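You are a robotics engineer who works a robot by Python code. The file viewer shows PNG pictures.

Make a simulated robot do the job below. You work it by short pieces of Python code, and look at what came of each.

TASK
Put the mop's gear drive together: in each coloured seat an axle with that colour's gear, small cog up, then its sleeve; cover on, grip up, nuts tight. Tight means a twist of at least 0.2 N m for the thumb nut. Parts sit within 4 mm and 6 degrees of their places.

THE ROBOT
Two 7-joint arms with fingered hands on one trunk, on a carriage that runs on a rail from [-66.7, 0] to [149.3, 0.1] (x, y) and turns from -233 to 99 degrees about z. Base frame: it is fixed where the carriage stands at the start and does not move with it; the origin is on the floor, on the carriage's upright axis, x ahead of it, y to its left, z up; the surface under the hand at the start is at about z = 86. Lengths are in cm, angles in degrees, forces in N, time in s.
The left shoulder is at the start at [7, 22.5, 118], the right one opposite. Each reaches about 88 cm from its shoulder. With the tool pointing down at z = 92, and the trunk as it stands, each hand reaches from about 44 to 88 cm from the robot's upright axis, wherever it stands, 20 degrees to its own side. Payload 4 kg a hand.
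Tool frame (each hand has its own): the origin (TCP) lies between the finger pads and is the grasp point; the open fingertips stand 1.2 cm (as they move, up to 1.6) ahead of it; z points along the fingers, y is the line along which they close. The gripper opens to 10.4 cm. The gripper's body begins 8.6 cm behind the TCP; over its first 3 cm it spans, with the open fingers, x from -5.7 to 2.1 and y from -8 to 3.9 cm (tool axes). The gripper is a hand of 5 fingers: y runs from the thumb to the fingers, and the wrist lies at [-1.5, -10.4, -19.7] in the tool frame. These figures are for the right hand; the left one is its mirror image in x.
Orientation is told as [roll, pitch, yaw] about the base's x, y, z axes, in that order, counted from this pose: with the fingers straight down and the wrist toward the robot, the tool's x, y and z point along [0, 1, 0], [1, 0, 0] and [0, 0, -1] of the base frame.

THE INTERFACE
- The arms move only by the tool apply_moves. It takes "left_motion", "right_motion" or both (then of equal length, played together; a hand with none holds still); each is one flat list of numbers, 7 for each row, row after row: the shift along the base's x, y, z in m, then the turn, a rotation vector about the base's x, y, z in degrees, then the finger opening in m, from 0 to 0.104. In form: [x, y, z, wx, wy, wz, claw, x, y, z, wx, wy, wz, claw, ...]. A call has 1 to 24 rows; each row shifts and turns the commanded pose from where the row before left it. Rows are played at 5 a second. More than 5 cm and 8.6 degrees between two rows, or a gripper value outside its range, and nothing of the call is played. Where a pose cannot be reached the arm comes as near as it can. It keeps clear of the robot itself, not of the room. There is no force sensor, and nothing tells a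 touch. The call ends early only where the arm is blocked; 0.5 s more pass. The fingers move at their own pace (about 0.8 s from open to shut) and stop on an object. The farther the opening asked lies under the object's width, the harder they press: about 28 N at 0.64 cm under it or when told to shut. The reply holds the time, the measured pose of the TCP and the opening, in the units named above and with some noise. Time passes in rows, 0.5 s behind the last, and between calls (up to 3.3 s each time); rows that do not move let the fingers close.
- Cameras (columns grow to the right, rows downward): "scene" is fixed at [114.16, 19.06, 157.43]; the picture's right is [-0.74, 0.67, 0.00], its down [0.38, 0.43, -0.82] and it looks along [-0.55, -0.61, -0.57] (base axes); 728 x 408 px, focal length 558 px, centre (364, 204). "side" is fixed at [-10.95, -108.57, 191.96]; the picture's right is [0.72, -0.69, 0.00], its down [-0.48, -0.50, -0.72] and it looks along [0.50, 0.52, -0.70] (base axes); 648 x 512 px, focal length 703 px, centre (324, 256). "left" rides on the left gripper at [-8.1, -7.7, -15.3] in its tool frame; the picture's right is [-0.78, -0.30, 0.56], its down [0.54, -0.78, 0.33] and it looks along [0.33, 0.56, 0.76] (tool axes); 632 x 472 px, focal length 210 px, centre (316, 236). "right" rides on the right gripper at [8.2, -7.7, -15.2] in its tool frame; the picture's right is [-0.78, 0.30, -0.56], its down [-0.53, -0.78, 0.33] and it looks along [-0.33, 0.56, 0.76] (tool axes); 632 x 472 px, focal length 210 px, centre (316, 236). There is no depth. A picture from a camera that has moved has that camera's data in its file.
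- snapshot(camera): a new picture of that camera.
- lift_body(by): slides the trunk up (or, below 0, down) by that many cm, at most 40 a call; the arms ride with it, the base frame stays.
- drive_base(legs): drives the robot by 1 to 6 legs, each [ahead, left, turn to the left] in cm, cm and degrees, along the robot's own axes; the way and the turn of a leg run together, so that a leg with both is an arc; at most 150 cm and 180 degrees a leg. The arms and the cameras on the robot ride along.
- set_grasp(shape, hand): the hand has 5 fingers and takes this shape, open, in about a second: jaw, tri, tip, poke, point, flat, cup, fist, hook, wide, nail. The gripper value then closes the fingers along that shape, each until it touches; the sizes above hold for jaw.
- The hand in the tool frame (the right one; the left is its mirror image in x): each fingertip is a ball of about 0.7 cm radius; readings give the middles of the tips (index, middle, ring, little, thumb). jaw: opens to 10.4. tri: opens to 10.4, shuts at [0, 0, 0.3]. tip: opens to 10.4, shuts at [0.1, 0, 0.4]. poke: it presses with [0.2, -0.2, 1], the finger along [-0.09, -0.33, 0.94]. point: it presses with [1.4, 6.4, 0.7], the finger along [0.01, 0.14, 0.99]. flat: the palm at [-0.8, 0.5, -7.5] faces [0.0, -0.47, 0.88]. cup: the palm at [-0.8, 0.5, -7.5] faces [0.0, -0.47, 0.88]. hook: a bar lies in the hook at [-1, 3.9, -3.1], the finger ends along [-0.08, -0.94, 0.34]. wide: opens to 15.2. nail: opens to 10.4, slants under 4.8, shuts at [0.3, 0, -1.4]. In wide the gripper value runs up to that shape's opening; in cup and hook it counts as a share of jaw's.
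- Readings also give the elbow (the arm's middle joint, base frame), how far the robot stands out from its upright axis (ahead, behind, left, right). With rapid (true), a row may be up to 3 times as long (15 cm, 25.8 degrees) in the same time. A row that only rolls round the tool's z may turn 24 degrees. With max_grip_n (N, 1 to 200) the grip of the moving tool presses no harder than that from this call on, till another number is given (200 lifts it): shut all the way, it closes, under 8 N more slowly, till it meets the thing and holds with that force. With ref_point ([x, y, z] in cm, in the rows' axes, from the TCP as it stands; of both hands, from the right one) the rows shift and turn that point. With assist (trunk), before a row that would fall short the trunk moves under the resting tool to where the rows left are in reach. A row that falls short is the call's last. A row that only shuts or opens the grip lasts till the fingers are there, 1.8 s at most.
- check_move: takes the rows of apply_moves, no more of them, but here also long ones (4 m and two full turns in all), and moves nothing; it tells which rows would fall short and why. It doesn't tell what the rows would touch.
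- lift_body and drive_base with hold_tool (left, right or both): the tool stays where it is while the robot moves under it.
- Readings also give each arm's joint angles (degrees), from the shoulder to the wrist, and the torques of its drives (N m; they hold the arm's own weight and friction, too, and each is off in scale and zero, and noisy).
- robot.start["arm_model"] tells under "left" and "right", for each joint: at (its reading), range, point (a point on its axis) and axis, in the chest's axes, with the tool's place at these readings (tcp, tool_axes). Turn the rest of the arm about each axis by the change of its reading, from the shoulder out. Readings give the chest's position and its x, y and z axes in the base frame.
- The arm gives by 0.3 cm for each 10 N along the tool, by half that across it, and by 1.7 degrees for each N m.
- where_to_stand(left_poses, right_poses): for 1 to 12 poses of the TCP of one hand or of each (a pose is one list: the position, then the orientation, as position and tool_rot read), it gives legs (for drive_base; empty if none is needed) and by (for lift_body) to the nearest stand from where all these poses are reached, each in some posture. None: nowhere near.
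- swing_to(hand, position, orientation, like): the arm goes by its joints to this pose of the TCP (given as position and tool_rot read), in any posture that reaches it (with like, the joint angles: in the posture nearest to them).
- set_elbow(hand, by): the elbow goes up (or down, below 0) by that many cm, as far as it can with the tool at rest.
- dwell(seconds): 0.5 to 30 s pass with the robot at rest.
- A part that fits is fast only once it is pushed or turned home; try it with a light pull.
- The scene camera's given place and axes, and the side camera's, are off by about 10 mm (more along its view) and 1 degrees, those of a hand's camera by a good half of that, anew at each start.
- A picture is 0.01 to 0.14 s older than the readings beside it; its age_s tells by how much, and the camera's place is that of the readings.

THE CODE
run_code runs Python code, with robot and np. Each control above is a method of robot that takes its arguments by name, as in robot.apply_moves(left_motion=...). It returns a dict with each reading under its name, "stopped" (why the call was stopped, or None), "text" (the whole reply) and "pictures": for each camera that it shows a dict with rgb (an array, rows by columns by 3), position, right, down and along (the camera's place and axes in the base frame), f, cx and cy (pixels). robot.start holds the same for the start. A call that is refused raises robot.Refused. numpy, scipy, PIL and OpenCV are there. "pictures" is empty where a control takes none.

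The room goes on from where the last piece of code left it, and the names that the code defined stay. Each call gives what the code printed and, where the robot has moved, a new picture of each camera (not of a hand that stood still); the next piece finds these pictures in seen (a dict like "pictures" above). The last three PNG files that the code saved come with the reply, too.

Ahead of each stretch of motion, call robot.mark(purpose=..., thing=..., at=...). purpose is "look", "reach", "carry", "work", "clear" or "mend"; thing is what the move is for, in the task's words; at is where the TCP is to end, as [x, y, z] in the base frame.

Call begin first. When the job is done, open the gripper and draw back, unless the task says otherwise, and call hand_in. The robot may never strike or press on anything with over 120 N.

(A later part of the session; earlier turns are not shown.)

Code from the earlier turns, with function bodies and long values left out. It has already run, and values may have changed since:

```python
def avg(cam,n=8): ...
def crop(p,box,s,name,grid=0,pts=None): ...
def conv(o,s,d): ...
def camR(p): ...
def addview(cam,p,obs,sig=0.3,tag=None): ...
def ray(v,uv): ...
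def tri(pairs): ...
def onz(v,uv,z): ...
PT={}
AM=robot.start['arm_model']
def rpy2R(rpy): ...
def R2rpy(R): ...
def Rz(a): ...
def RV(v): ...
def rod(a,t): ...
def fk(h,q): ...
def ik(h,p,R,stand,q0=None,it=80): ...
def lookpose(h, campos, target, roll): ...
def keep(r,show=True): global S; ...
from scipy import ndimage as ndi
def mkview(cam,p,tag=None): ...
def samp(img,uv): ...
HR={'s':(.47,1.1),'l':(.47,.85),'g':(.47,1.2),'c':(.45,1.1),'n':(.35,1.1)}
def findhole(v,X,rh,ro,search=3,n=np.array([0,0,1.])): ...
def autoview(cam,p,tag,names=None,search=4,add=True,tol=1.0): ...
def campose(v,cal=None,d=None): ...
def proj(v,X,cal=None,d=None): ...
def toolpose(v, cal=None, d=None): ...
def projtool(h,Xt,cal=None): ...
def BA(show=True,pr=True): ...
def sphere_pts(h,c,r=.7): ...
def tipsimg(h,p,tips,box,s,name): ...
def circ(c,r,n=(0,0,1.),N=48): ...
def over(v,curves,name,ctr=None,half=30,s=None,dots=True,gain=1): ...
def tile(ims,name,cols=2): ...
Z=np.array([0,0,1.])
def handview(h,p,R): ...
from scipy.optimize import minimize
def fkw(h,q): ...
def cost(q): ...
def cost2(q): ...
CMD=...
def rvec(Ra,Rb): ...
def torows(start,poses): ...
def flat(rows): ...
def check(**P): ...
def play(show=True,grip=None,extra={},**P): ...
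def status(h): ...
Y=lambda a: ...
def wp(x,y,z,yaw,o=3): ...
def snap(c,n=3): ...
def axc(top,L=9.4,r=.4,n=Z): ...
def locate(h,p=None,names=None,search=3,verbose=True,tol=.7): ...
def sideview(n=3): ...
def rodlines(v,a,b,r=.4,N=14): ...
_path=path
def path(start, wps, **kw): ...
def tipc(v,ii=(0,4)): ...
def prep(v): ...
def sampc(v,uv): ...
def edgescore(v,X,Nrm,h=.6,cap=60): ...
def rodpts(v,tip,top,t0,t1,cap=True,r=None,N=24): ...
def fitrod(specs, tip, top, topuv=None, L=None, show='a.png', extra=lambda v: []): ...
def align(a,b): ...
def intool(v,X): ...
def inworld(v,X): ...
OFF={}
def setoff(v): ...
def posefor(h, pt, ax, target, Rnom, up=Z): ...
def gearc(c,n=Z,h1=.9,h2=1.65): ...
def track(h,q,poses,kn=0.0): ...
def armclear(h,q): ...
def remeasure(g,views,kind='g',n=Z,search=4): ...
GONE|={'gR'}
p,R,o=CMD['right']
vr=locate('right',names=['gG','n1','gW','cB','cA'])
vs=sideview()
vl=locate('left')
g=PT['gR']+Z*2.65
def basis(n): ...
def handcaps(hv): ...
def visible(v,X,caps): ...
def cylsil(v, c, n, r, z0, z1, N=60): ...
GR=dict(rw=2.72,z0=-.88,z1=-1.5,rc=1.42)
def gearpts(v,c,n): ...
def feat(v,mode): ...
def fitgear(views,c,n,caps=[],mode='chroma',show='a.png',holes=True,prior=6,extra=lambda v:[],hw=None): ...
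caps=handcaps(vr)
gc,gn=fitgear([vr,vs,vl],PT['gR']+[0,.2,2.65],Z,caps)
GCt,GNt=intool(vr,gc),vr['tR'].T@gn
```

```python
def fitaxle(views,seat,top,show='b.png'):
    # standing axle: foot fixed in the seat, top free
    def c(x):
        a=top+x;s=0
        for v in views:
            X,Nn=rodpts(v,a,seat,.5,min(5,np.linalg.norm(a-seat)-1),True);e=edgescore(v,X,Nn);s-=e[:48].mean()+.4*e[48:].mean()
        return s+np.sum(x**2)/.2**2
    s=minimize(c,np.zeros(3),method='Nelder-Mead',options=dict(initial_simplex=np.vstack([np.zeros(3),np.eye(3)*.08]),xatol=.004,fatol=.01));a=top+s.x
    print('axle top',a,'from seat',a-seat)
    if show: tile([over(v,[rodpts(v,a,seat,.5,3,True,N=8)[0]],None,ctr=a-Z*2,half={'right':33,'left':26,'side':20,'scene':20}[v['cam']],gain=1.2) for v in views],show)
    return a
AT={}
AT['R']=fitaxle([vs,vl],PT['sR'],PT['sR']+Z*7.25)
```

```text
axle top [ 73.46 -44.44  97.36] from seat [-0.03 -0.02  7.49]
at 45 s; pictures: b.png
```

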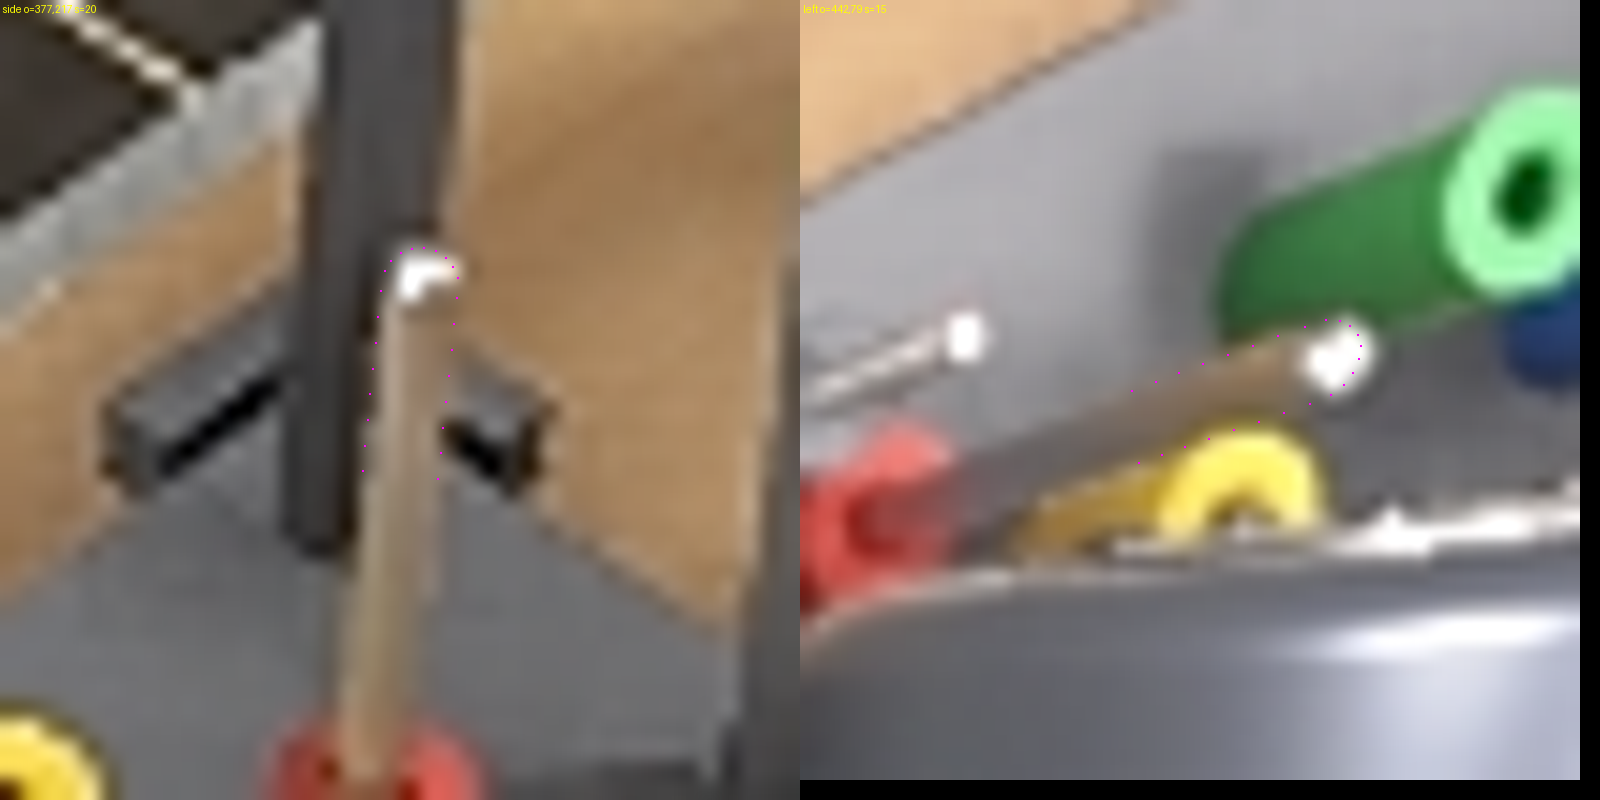

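```python
setoff(vr);OFF['right']=(np.array([.06,-.04,-.1]),np.eye(3))
pg,Rg=posefor('right',GCt,GNt,np.r_[AT['R'][:2],99.7],Y(-84))
p,R,o=CMD['right']
pr=path(CMD['right'],[([p[0]-2,p[1],102.6],None,None),([pg[0],pg[1],102.6],Rg,None),(pg,None,None)],vmax=3.2,acc=1.0,rnd=2.5)
fin=path((pg,Rg,0),[(pg-Z*8.1,None,None)]);print(R2rpy(Rg),check(right=pr+fin)[:200])
robot.mark(purpose='carry',thing='red gear',at=pg.tolist())
play(right=pr)
vr=locate('right');vs=sideview();vl=locate('left');caps=handcaps(vr)
gc,gn=fitgear([vr,vs,vl],inworld(vr,GCt),vr['tR']@GNt,caps,extra=lambda v:[circ(AT['R']-Z*.3,.39,N=10)])
print('in tool',intool(vr,gc),np.degrees((vr['tR'].T@gn)[:2]),'bore bottom - axle top',gc-gn*1.8-AT['R'])
```

```text
[ -3.02   5.99 -84.16] every row is in reach
right fingertips at the last pose, as now bent (base frame): [[74.3, -46.3, 91.5], [72.6, -46.2, 91.6], [71.2, -45.2, 98.8], [70.0, -45.2, 99.4], [73.1, -42.7, 92.0]]
t 48.5 right pos [ 73.3  -44.48 100.31] err [0.03 0.13 0.1 ] rot [-2.8, 6.1, -84.3] rerr [ 0.13 -0.2  -0.16] open 0.01 
  tips [[0.77, 0.46, 0.37], [-0.79, 0.32, 0.4], [-2.45, -0.56, -6.28], [-3.59, -0.81, -6.93], [0.07, -0.18, 0.32]] 
  q [39.5, 22.0, -55.0, 123.9, 20.9, -108.7, 56.4] tau [13.3, 0.33, 4.14, 3.15, -0.19, 0.3, 0.04]
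right kept ['cA', 'cB', 'cR', 'cY', 'gG', 'gW', 'gY', 'lG', 'n1', 'sB', 'sW', 'sY'] rms 0.18 d [-0.05 -0.13 -0.03 -0.01  0.01 -0.03]
  tool [ 73.26 -44.59 100.08] [ -3.11   6.01 -84.33] off [-0.01  0.03 -0.13] [ 0.01  0.1  -0.16]
left kept ['cA', 'cB', 'cR', 'cY', 'gG', 'gW', 'n1', 'n2', 'sY'] rms 0.06 d [-0.02 -0.09 -0.01  0.02 -0.07  0.  ]
  tool [106.42 -39.95 117.59] [-20.02  52.99 -94.44] off [-0.03  0.11  0.02] [-0.27 -0.13 -0.25]
gear [ 73.5  -44.41  99.72] lean [-1.13  2.14] holes [] n [37, 40, 39] score -14.1
in tool [ 0.27 -0.12  0.36] [-3.99 -8.23] bore bottom - axle top [ 0.07 -0.04  0.56]
at 50 s; pictures: scene, right, side, a.png
```

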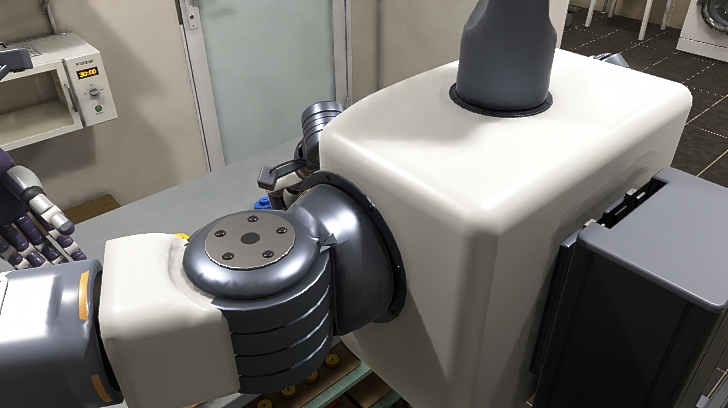

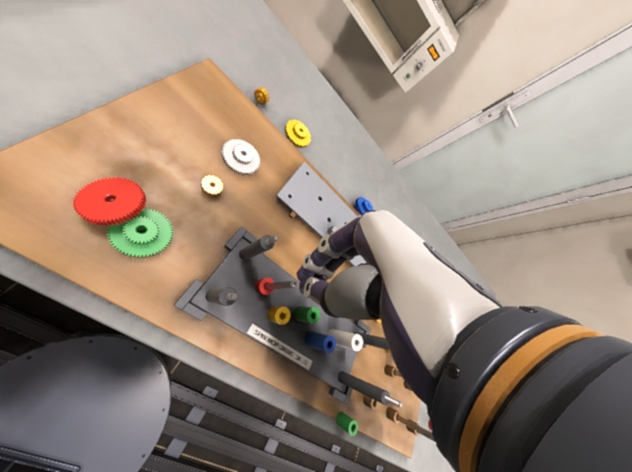

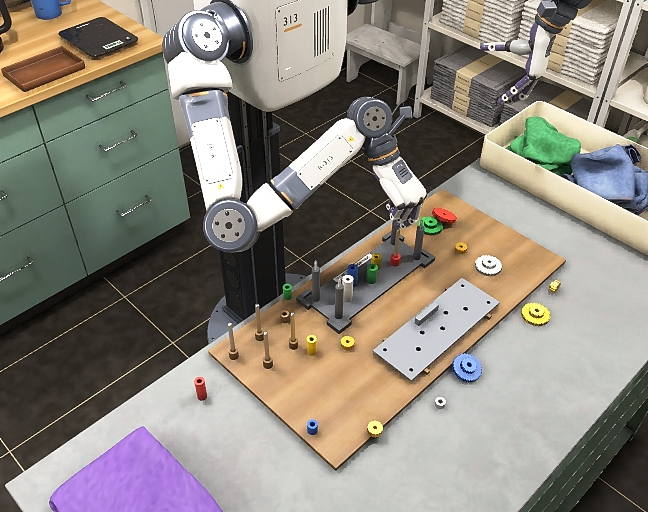

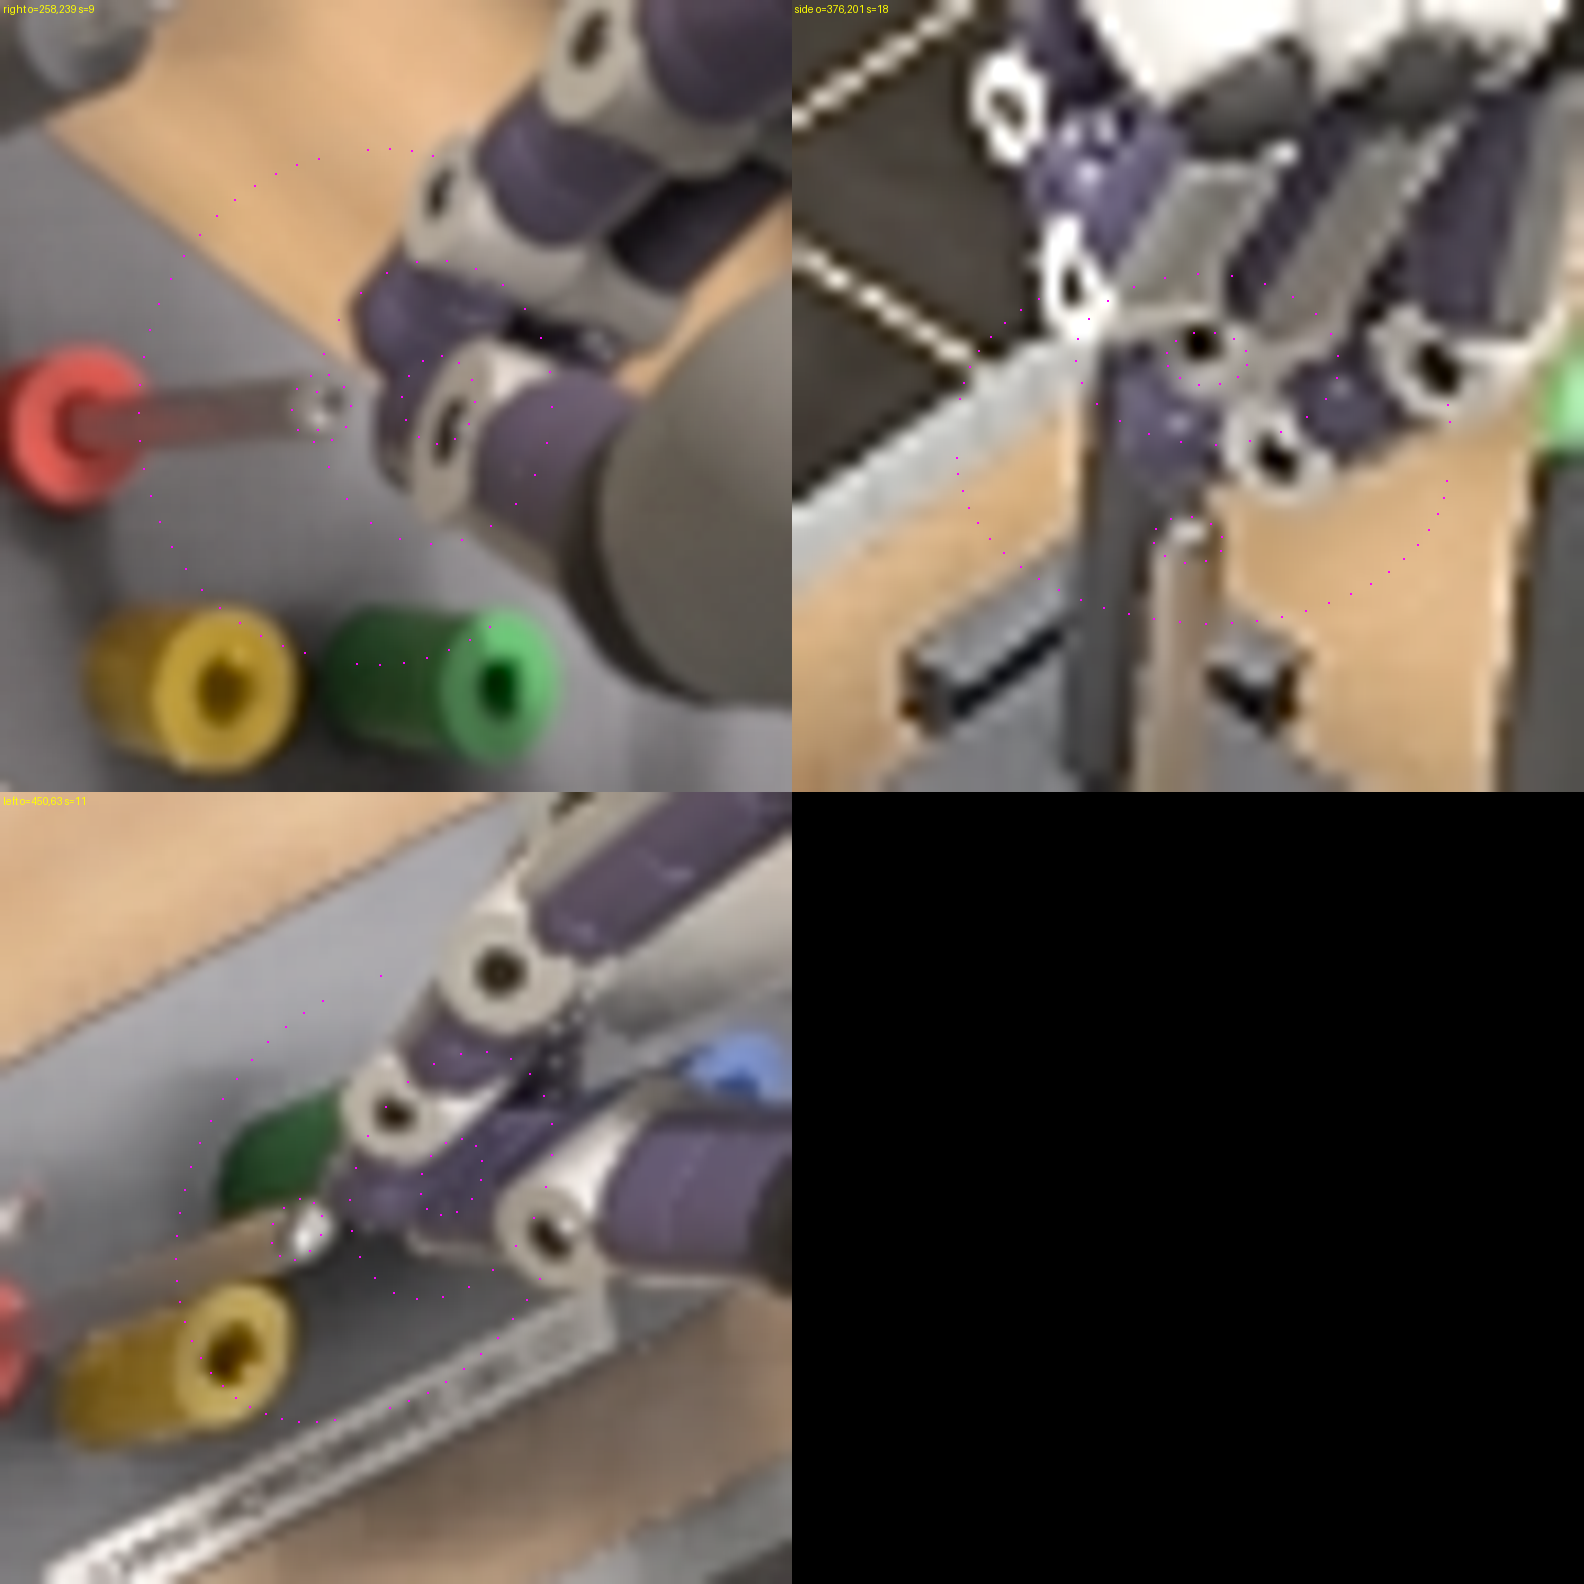

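```python
HIST=[]
def look(hands=('right','left'),**kw):
    global vr,vl,vs
    if 'right' in hands: vr=locate('right',**kw)
    if 'left' in hands: vl=locate('left',**kw)
    vs=sideview();HIST.append(dict(S={k:v for k,v in S.items() if k!='pictures'},vr=vr,vl=vl,vs=vs))
GONE|={'gG'}
look()
g=tri([(vr,(110.5,198.5)),(vs,(445,213))]);print(g)
tile([over(vr,[g[None]],None,ctr=(g+PT['gG'])/2,half=56,s=7),over(vs,[g[None]],None,ctr=(g+PT['gG'])/2,half=26,s=15),over(vl,[g[None]],None,ctr=(g+PT['gG'])/2,half=36,s=11)],'a.png')
print(remeasure(PT['gG'],[vr,vs,vl]),PT['gG'])
```

```text
right kept ['cA', 'cB', 'cR', 'cY', 'gW', 'gY', 'lG', 'n1', 'sB', 'sW', 'sY'] rms 0.17 d [-0.04 -0.17 -0.02 -0.05 -0.02 -0.03]
  tool [ 73.27 -44.62 100.1 ] [ -3.1    6.04 -84.34] off [ 0.   -0.   -0.12] [ 0.04  0.09 -0.17]
left kept ['cA', 'cB', 'cR', 'cY', 'gW', 'n1', 'n2', 'sY'] rms 0.06 d [-0.01 -0.09 -0.02  0.01 -0.07 -0.01]
  tool [106.41 -39.95 117.6 ] [-20.01  52.99 -94.42] off [-0.03  0.11  0.03] [-0.27 -0.13 -0.24]
[ 92.24 -42.67  89.51]
tri [ 88.43 -41.9   88.79] [('right', array([0.09, 0.22])), ('side', array([ 0.  , -0.08])), ('left', array([-0.1 , -0.06]))]
[ 88.43 -41.9   88.79] [ 88.42 -41.89  88.76]
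at 54 s; pictures: a.png
```

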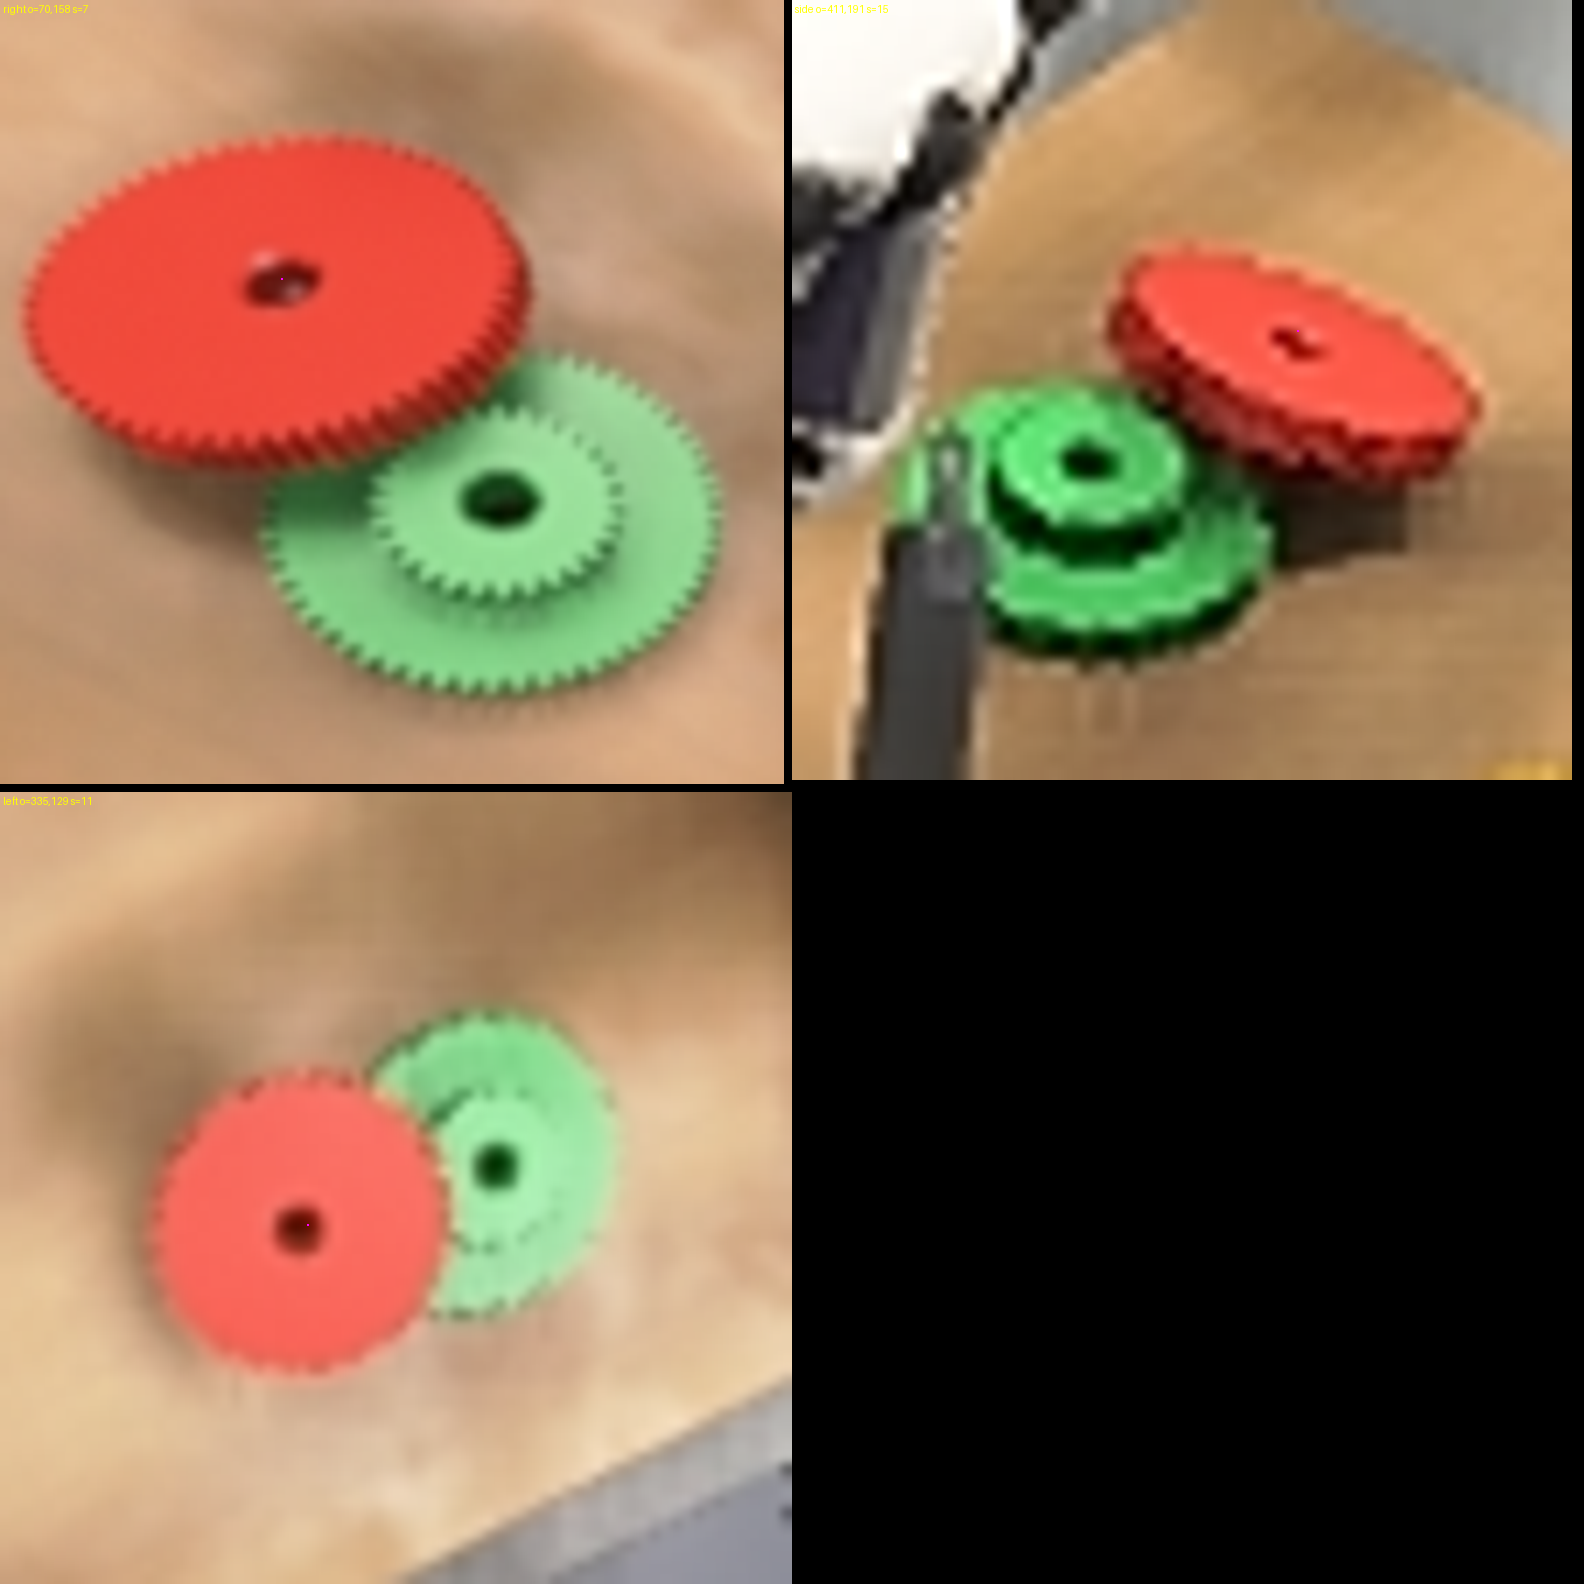

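```python
def redness(v,col='r'):
    k='f_'+col
    if k not in v:
        x=v['rgb'].astype(np.float32)+8;s=x.sum(2);r,g,b=[x[...,j]/s for j in range(3)]
        f={'r':r-g,'g':g-r,'b':b-r,'y':(r+g)/2-b}[col]*400
        im=ndi.spline_filter(ndi.gaussian_filter(f,.4),order=3);v[k]=dict(v,im=[im,im*0,im*0])
    return v[k]
def fitdisc(views,c,n,t=.8,r=2.73,col='r',caps=[],free=True,show='a.png',hole=True,half=None):
    H=[]
    for v in views:
        if hole and visible(v,c[None],[(a,b,rr*.8) for a,b,rr in caps])[0]:
            o=findhole(v,c,*HR['g'],search=3,n=n/np.linalg.norm(n))
            if o is not None: H.append((v,o[0]))
    if len(H)>1: c=tri(H)
    e1,e2,n=basis(n);M=[visible(v,cylsil(v,c,n,r,0,-t)[0],caps) for v in views]
    def un(x): m=n+e1*x[3]/3+e2*x[4]/3;return c+x[:3],m/np.linalg.norm(m),t+x[5]*free,r+x[6]*free
    def cost(x):
        cc,nn,tt,rr=un(x);s=0
        for v,m in zip(views,M):
            if not m.any(): continue
            X,U,_=cylsil(v,cc,nn,rr,0,-tt);s-=edgescore(redness(v,col),X[m],U[m],h=.8,cap=100).sum()/60
        for v,uv in H: s+=np.sum((proj(v,cc)-uv)**2)*4
        return s+np.sum(x**2)*2
    x0=np.zeros(7)
    for sc_ in(.2,.1,.04):
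        s=minimize(cost,x0,method='Nelder-Mead',options=dict(initial_simplex=np.vstack([x0,x0+np.eye(7)*sc_]),xatol=.003,fatol=.005,maxfev=700));x0=s.x
    cc,nn,tt,rr=un(s.x);print('disc',cc,'n',nn.round(3),'tilt %.1f t %.2f r %.2f'%(np.degrees(np.arccos(abs(nn[2]))),tt,rr),[(v['cam'],(proj(v,cc)-uv).round(2)) for v,uv in H],'score %.1f'%s.fun)
    if show: tile([over(v,[circ(cc,rr,nn),circ(cc-nn*tt,rr,nn),circ(cc,.45,nn,12)],None,ctr=cc,half=half or {'right':44,'left':24,'side':20,'scene':22}[v['cam']],gain=1.2) for v,m in zip(views,M)],show)
    return cc,nn
g=remeasure(g,[vr,vs,vl])
rc,rn=fitdisc([vr,vs,vl],g,np.array([.2,-.15,1]))
```

```text
tri [ 92.32 -42.64  89.17] [('right', array([-0.37,  0.24])), ('side', array([0.12, 0.  ])), ('left', array([ 0.05, -0.12]))]
disc [ 92.33 -42.68  89.11] n [ 0.35 -0.04  0.94] tilt 20.5 t 0.72 r 2.73 [('right', array([0.02, 0.12])), ('side', array([0.27, 0.27])), ('left', array([-0.14, -0.28]))] score -172.5
at 54 s; pictures: a.png
```

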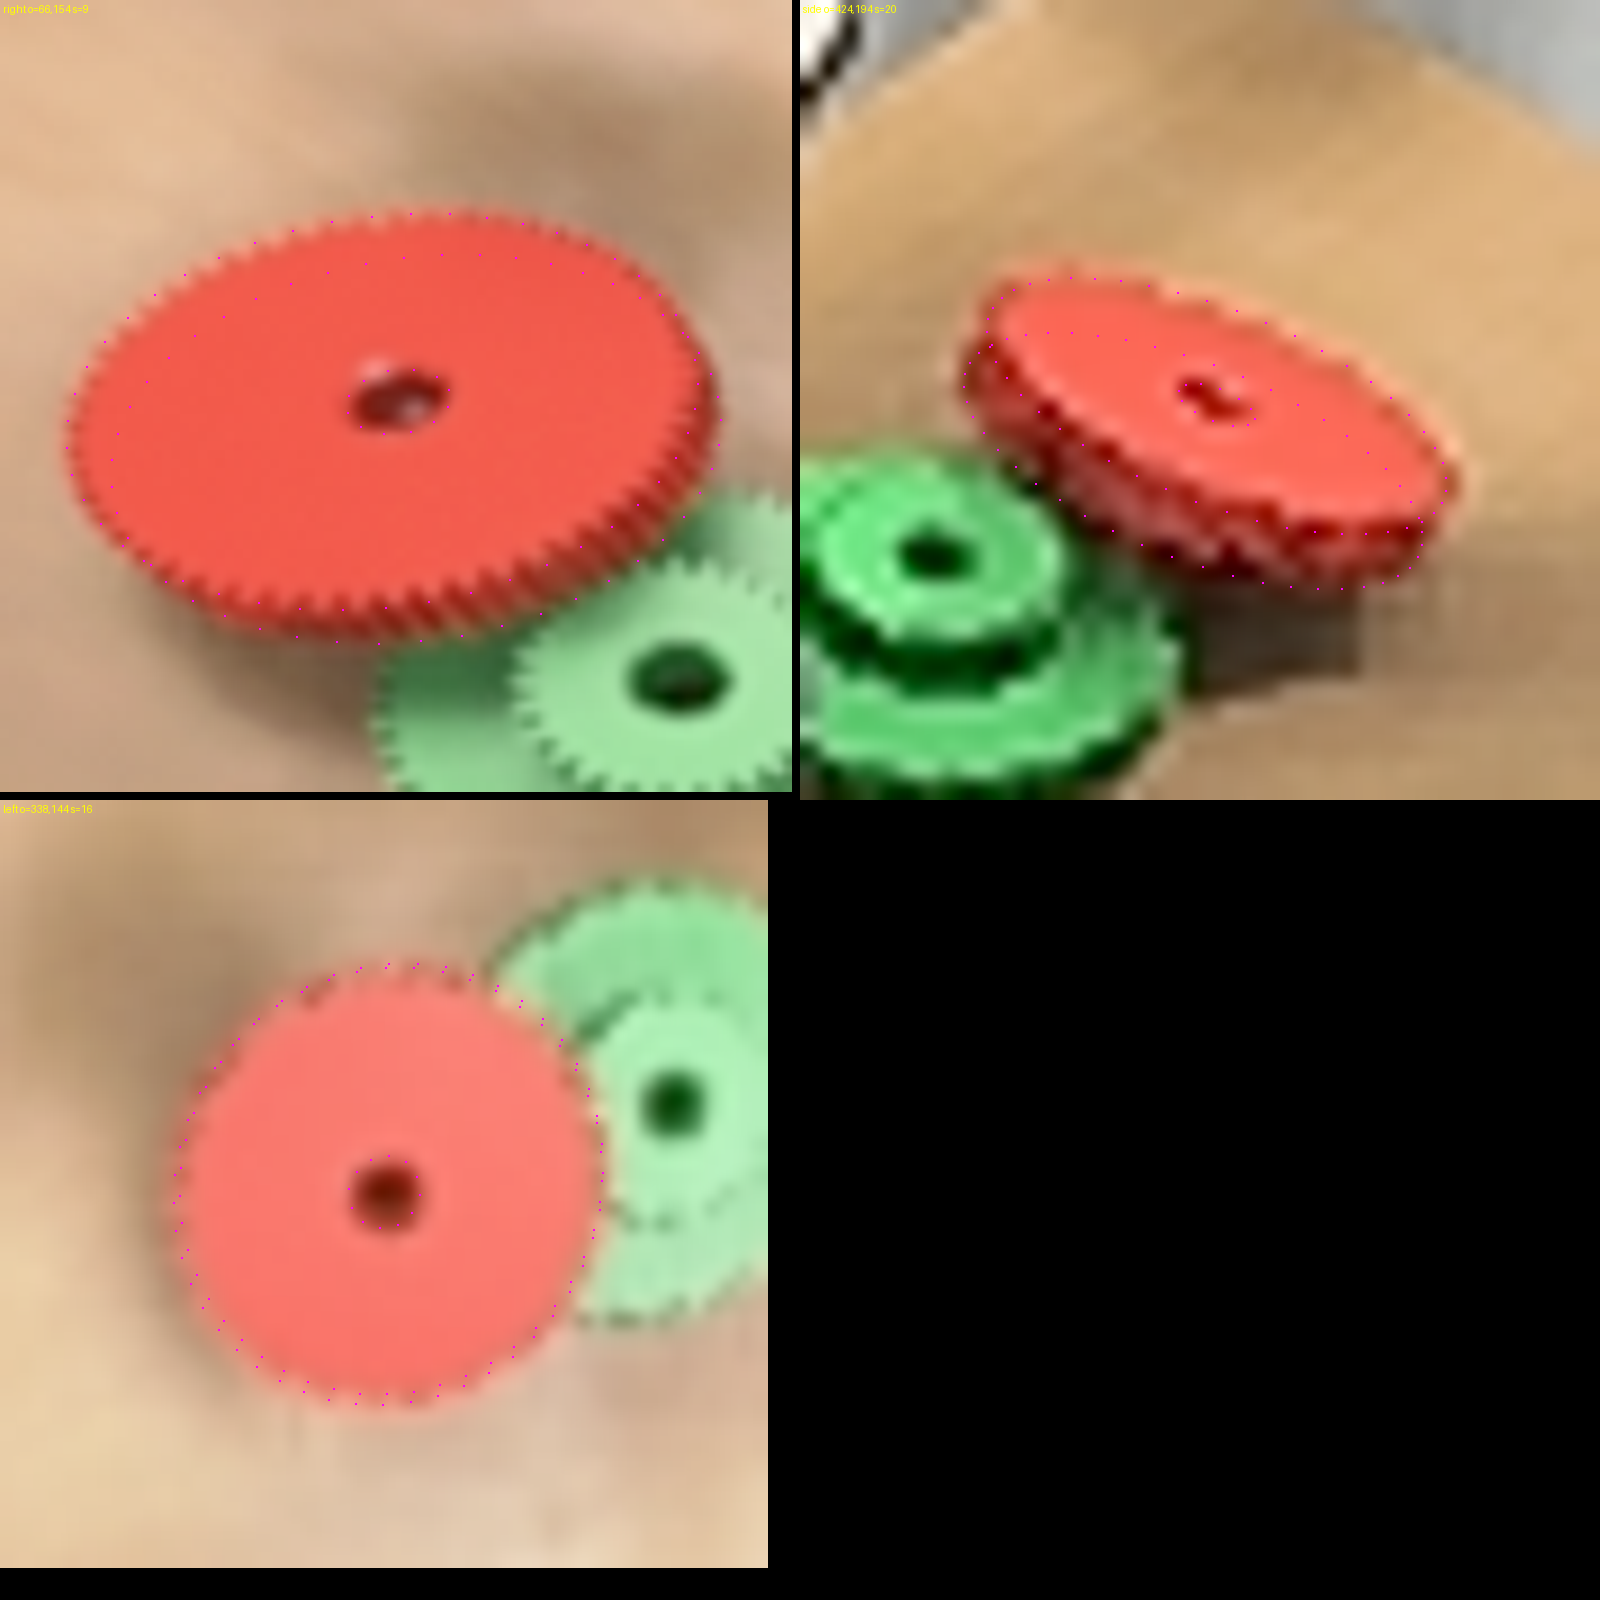

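```python
def frame(z,y):
    z=np.array(z,float);z/=np.linalg.norm(z);y=np.array(y,float);y=y-z*(y@z);y/=np.linalg.norm(y);return np.array([np.cross(y,z),y,z]).T
def marg(h,Q):
    rg=np.array(AM[h]['range']);return np.minimum(Q-rg[:,0],rg[:,1]-Q).min()
def terr(h,q,pose):
    x,R,_=fkw(h,q);return np.linalg.norm(x-pose[0])+np.linalg.norm(rvec(R,pose[1]))*.2
mid=rc-rn*.38
ql=np.array(S['left_joint angles']);qr=np.array(S['right_joint angles'])
cands={}
for yaw in(-75,-90,-105,-115):
    zt=-(rn*.6+Z*.4);Rp=frame(zt,[np.cos(np.radians(yaw)),np.sin(np.radians(yaw)),0]);pp=mid-Rp[:,2]*.35
    P1=path(CMD['left'],[(pp-Rp[:,2]*10,Rp,None),(pp,None,None)]);Q=track('left',ql,P1)
    print(yaw,Q[-1],marg('left',Q),terr('left',Q[-1],P1[-1]),fkw('left',Q[-1])[2][3]);cands[yaw]=(pp,Rp,Q[-1])
pp,Rp,qp=cands[-90]
res=[]
for c in([80,-50,118],[82,-56,112],[78,-56,122]):
  c=np.array(c,float)
  for el in(-20,0,20):
    for az in(165,180,195):
      d=np.array([np.cos(np.radians(az))*np.cos(np.radians(el)),np.sin(np.radians(az))*np.cos(np.radians(el)),np.sin(np.radians(el))])
      f0=frame(d,[0,-1,0])
      for a in(-70,-45,-20,20,45,70):
        RL=RV(d*a)@f0;RR=frame(-d,RV(d*(a-np.sign(a)*88))@f0[:,1])
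        P1=_path((pp,Rp,0),[(pp+Z*12,None,None),(c,RL,None)],vmax=10,wmax=20,acc=10);Q1=track('left',qp,P1)
        m1=marg('left',Q1[2:])
        if m1<8: continue
        P2=_path(CMD['right'],[(c+d*8,RR,None),(c,None,None)],vmax=10,wmax=20,acc=10);Q2=track('right',qr,P2)
        res.append((min(m1,marg('right',Q2[1:])),c,el,az,a,Q1[-1].round(),Q2[-1].round(),np.linalg.norm(rvec(Rp,RL)),np.linalg.norm(rvec(CMD['right'][1],RR))))
for r in sorted(res,key=lambda r:-r[0])[:14]: print('%.0f'%r[0],*r[1:7],'%.0f %.0f'%r[7:])
```

```text
-75 [  60.23   49.33 -101.    125.56 -161.95   72.83  -68.94] 2.0470155533081993 2.5765831226226905e-14 [125.59 -27.2  117.93]
-90 [  56.26   54.16  -97.35  125.46 -164.     60.6   -83.58] 0.0 0.5414250023053981 [127.48 -24.61 117.84]
-105 [  52.84   57.97  -93.38  123.87 -163.34   47.4   -99.9 ] 0.6622150999617702 2.2537392100048998e-14 [128.83 -22.5  117.99]
-115 [  51.1    59.73  -90.85  122.06 -158.49   38.85 -113.15] 5.513240842680915 2.899809839276768e-14 [129.42 -21.52 118.13]
19 [ 82. -56. 112.] 20 180 -70 [ 54.  47. -68.  96. -46.  35. -92.] [ 24.  18. -26. 106.  63. -39.  34.] 114 75
18 [ 82. -56. 112.] 0 180 -70 [ 65.  48. -71. 101. -76.  44. -62.] [ 19.  16. -27.  99. 100. -25.   5.] 100 95
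17 [ 78. -56. 122.] 20 180 -70 [ 65.  45. -67. 102. -59.  34. -68.] [ 31.  17. -16. 113.  63. -55.  43.] 114 75
16 [ 82. -56. 112.] -20 180 -70 [ 72.  43. -70. 103. -93.  65. -47.] [ 13.   4. -19.  89. 132. -33. -26.] 88 115
16 [ 78. -56. 122.] 0 180 -70 [ 74.  42. -67. 103. -79.  52. -48.] [ 23.  16. -17. 109.  80. -36.  33.] 100 95
16 [ 78. -56. 122.] -20 180 -70 [ 81.  35. -66. 100. -90.  74. -39.] [ 17.   9. -16. 103. 111. -27.   5.] 88 115
16 [ 82. -56. 112.] -20 180 -45 [  68.   47.  -72.  110. -108.   49.  -58.] [ 47.  26. -81.  77.  53.  59.  67.] 72 119
16 [ 82. -56. 112.] 20 180 -45 [  45.   48.  -63.  102.  -47.   18. -117.] [ 29.  24. -35.  97. 108. -29. -22.] 105 83
15 [ 82. -56. 112.] 20 195 -70 [ 54.  51. -72. 107. -69.  18. -62.] [ 29.  15. -22.  96.  81. -55.  21.] 122 76
15 [ 82. -56. 112.] -20 165 -70 [ 75.  38. -72.  91. -79.  72. -66.] [ 20.  21. -47.  98.  60.  21.  59.] 82 115
14 [ 82. -56. 112.] 0 195 -70 [  60.   50.  -69.  112. -105.   40.  -28.] [ 24.  10. -20.  87. 107. -49.  -2.] 108 97
14 [ 82. -56. 112.] 0 180 -20 [  56.   52.  -75.  108. -114.    7.  -73.] [ 59.  30. -91.  75.  45.  60.  52.] 80 111
14 [ 82. -56. 112.] -20 195 -70 [  67.   43.  -67.  113. -112.   65.  -25.] [ 20.   2. -16.  77. 131. -53. -22.] 94 117
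14 [ 78. -56. 122.] 20 180 -45 [ 63.  47. -71. 109. -78.  13. -72.] [ 32.  23. -22. 105.  92. -40.   1.] 105 83
at 54 s; pictures: none, as the robot has not moved
```

```python
def pickframe(n,yaw,back):
    y=np.array([np.cos(np.radians(yaw)),np.sin(np.radians(yaw)),0]);y[2]=-(y[:2]@n[:2])/n[2];y/=np.linalg.norm(y)
    z0=-n;zv=-Z-y*(-Z@y);zv/=np.linalg.norm(zv);ang=np.degrees(np.arccos(z0@zv));z=z0+(zv-z0)*min(1,back/ang)
    return frame(z,y)
Rp=pickframe(rn,-110,6);pp=mid-Rp[:,2]*.35;print(R2rpy(Rp),pp)
def meet(c,el,az,a,da=88):
    d=np.array([np.cos(np.radians(az))*np.cos(np.radians(el)),np.sin(np.radians(az))*np.cos(np.radians(el)),np.sin(np.radians(el))]);f0=frame(d,[0,-1,0])
    return d,RV(d*a)@f0,frame(-d,RV(d*(a-np.sign(a)*da))@f0[:,1])
c=np.array([82,-56,112.])
for el,a in((0,-70),(-10,-70),(10,-70)):
    d,RL,RR=meet(c,el,180,a)
    Lr=[(pp-Rp[:,2]*10,Rp,7),(pp,Rp,7),(pp-Rp[:,2]*10,Rp,0),(c,RL,0),(c,RL,0)]
    p0,R_,_=CMD['right'];Rr=[(p0,R_,7),(p0,R_,7),(p0+Z*6,R_,7),(c+d*8,RR,7),(c+d*.7,RR,7)]
    print(el,a,R2rpy(RL),R2rpy(RR),check(left=Lr,right=Rr))
    Q=track('left',ql,path(CMD['left'],Lr[:4]));print(Q[-1],marg('left',Q));Q=track('right',qr,path(CMD['right'],Rr[2:]));print(Q[-1],marg('right',Q),fkw('right',Q[-1])[2][3],min(armclear('right',q)[0] for q in Q))
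```

```text
[ -13.91   -5.03 -110.  ] [ 92.29 -42.67  89.09]
0 -70 [-90.  70. -90.] [ 90. -18. -90.] every row is in reach
left fingertips at the last pose, as now bent (base frame): [[81.6, -58.5, 106.8], [81.5, -57.0, 106.1], [81.9, -55.4, 105.4], [83.8, -53.9, 105.2], [81.8, -53.9, 117.5]]
right fingertips at the last pose, as now bent (base frame): [[81.8, -56.3, 112.9], [81.8, -56.6, 111.3], [74.9, -56.3, 109.4], [74.3, -56.6, 108.2], [81.7, -55.8, 112.0]]
[ 68.55  48.61 -76.24 101.35 -73.    41.63 -63.47] 2.451615721686295
[ 14.77   8.34 -17.16  99.23  91.71 -34.82   6.38] 0.0 [ 51.71 -17.53  97.87] 0.7688885602810227
-10 -70 [-62.73  67.73 -64.49] [100.5  -17.72 -93.23] every row is in reach
left fingertips at the last pose, as now bent (base frame): [[82.6, -58.5, 106.8], [82.6, -57.0, 106.1], [83.1, -55.4, 105.5], [85.0, -53.9, 105.6], [80.8, -53.9, 117.4]]
right fingertips at the last pose, as now bent (base frame): [[81.6, -56.3, 112.8], [81.9, -56.6, 111.2], [75.4, -56.3, 108.2], [75.0, -56.6, 106.9], [81.7, -55.8, 111.9]]
[ 71.1   46.4  -74.21 102.54 -84.32  51.74 -53.23] 2.5547003732134783
[ 12.2    2.74 -13.86  94.42 106.36 -36.44  -7.42] 0.19491412742858927 [ 54.91 -16.15  97.19] -2.5337863441188935
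10 -70 [-117.27   67.73 -115.51] [ 79.5  -17.72 -86.77] every row is in reach
left fingertips at the last pose, as now bent (base frame): [[80.7, -58.5, 106.9], [80.5, -57.0, 106.2], [80.8, -55.4, 105.5], [82.6, -53.9, 104.9], [82.7, -53.9, 117.5]]
right fingertips at the last pose, as now bent (base frame): [[81.9, -56.3, 112.9], [81.6, -56.6, 111.3], [74.5, -56.3, 110.7], [73.7, -56.6, 109.6], [81.7, -55.8, 112.1]]
[ 64.79  49.37 -76.89  99.3  -57.23  34.58 -78.76] 2.858652026746114
[ 17.65  11.23 -18.56 103.33  75.68 -38.67  19.86] 0.34140119530010793 [ 50.07 -19.04  98.67] 3.1710679814588163
at 56 s; pictures: scene, side
```

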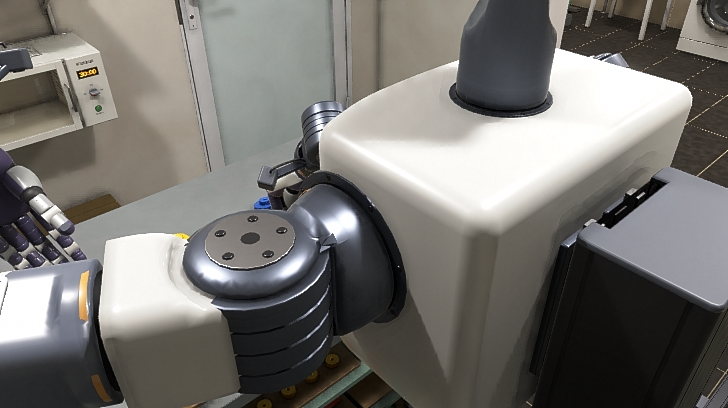

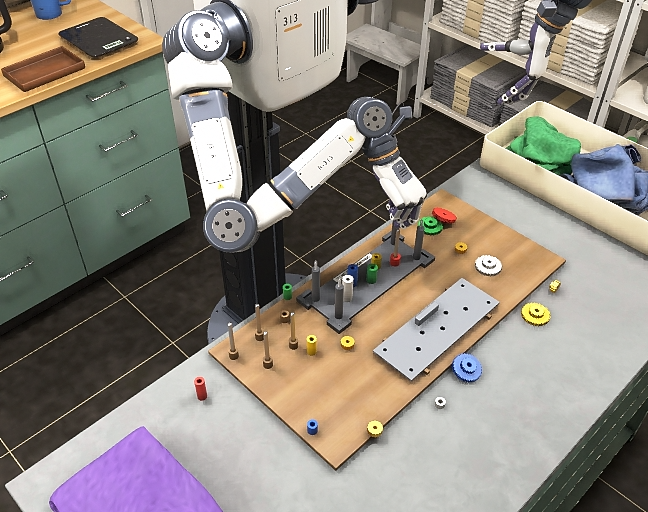

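```python
HC=np.array([81,-56,117.]);HD,HL,HRr=meet(HC,20,180,-70)
p0,R_,_=CMD['right']
Wr=[(p0+[0,-3,5],None,7.4),(HC+HD*9,HRr,None)]
Wl=[(pp-Rp[:,2]*13,Rp,7.4),(pp-Rp[:,2]*3,None,None)]
n=max(len(path(CMD['right'],Wr)),len(path(CMD['left'],Wl)))
pr=path(CMD['right'],Wr,n=n-2);pl=path(CMD['left'],Wl,n=n+2)
Q=track('right',qr,pr);print(Q[-1],marg('right',Q),fkw('right',Q[-1])[2][3],min(armclear('right',q)[0] for q in Q))
print(check(right=pr+[pr[-1]]*4,left=pl)[:150])
robot.mark(purpose='mend',thing='red gear',at=pp.tolist())
keep(robot.set_grasp(shape='tri',hand='left'),False);CMD['left'][2]=10.4
play(right=pr,left=pl)
look()
g=remeasure(rc,[vl,vs,vr],n=rn);print('face in tool',intool(vl,rc),intool(vl,mid))
tile([over(vl,[circ(rc,2.73,rn),circ(rc-rn*.75,2.73,rn),circ(rc,.45,rn,12)]+tipc(vl,(0,1,4)),None,ctr=rc+rn,half=66,s=6,gain=1.2),over(vs,[circ(rc,2.73,rn)],None,half=40,s=10)],'a.png')
```

```text
[ 25.97  18.95  -7.58 111.82  71.44 -58.53  33.85] 3.624009632519005 [ 45.28 -23.   101.87] 7.390391172745109
Traceback (most recent call last):
  File "code46", line 9, in <module>
    print(check(right=pr+[pr[-1]]*4,left=pl)[:150])
          ~~~~~^^^^^^^^^^^^^^^^^^^^^^^^^^^^^
  File "code16", line 46, in check
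    return robot.check_move(**kw)['text']
           ~~~~~~~~~~~~~~~~^^^^^^
Refused: give rows for one hand, or as many for the one as for the other
at 56 s; pictures: none, as the robot has not moved
```

```python
n=max(len(pr),len(pl));pr=pr+[pr[-1]]*(n-len(pr));pl=pl+[pl[-1]]*(n-len(pl))
txt=check(right=pr,left=pl);print(n,txt[:150]);assert txt.startswith('every row')
robot.mark(purpose='mend',thing='red gear',at=pp.tolist())
keep(robot.set_grasp(shape='tri',hand='left'),False);CMD['left'][2]=10.4
play(right=pr,left=pl)
look()
g=remeasure(rc,[vl,vs],n=rn);print('face in tool',intool(vl,rc),intool(vl,mid))
tile([over(vl,[circ(rc,2.73,rn),circ(rc-rn*.75,2.73,rn),circ(rc,.45,rn,12)]+tipc(vl,(0,1,4)),None,ctr=rc+rn,half=66,s=6,gain=1.2),over(vs,[circ(rc,2.73,rn)],None,half=40,s=10)],'a.png')
```

```text
16 every row is in reach
left fingertips at the last pose, as now bent (base frame): [[90.4, -47.9, 92.4], [91.9, -48.6, 91.9], [93.5, -49.3, 91.8], [95.
t 63.2 right pos [ 72.66 -56.15 120.  ] err [ 0.12 -0.15 -0.08] rot [69.2, -17.0, -83.8] rerr [-0.1  -0.15 -0.1 ] open 7.41 
  tips [[0.81, 4.46, 0.37], [-0.93, 4.46, 0.38], [-2.56, -0.66, -5.61], [-3.58, -0.78, -6.21], [0.06, -4.57, 0.32]] 
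  q [26.2, 18.0, -7.1, 111.7, 70.9, -59.2, 33.7] tau [14.57, 2.58, 1.96, 4.95, 0.57, 0.79, 0.1]
t 63.2 left pos [ 93.03 -42.55  92.1 ] err [-0.02  0.13  0.11] rot [-13.7, -4.9, -110.1] rerr [ 0.05 -0.24 -0.08] open 7.3 
  tips [[-0.89, 4.38, 0.42], [0.87, 4.31, 0.39], [2.55, -0.7, -5.45], [3.74, -0.78, -6.09], [0.01, -4.49, 0.35]] 
  q [52.8, 63.5, -89.5, 126.6, -157.9, 40.4, -108.7] tau [10.5, 4.4, 7.2, 2.22, -0.2, -0.38, -0.01]
right kept ['cA', 'cB', 'gW', 'n1'] rms 0.11 d [-0.03 -0.01  0.04  0.05  0.03  0.11]
  tool [ 72.66 -56.04 119.9 ] [ 68.96 -17.07 -83.76] off [ 0.11 -0.04 -0.18] [-0.2   0.08 -0.13]
left kept ['cA', 'cB', 'cC', 'cD', 'cG', 'cR', 'cW', 'cY', 'gW', 'gY', 'lW', 'n1', 'n2', 'sB', 'sG', 'sY'] rms 0.21 d [-0.02 -0.02 -0.04 -0.13 -0.02 -0.04]
  tool [ 93.07 -42.52  92.08] [ -13.75   -4.79 -109.91] off [0.01 0.15 0.09] [ 0.17 -0.23  0.1 ]
tri [ 92.27 -42.62  89.21] [('left', array([0.22, 0.01])), ('side', array([ 0.09, -0.03]))]
face in tool [0.09 0.15 3.06] [0.05 0.15 3.44]
at 63 s; pictures: scene, right, left, side, a.png
```

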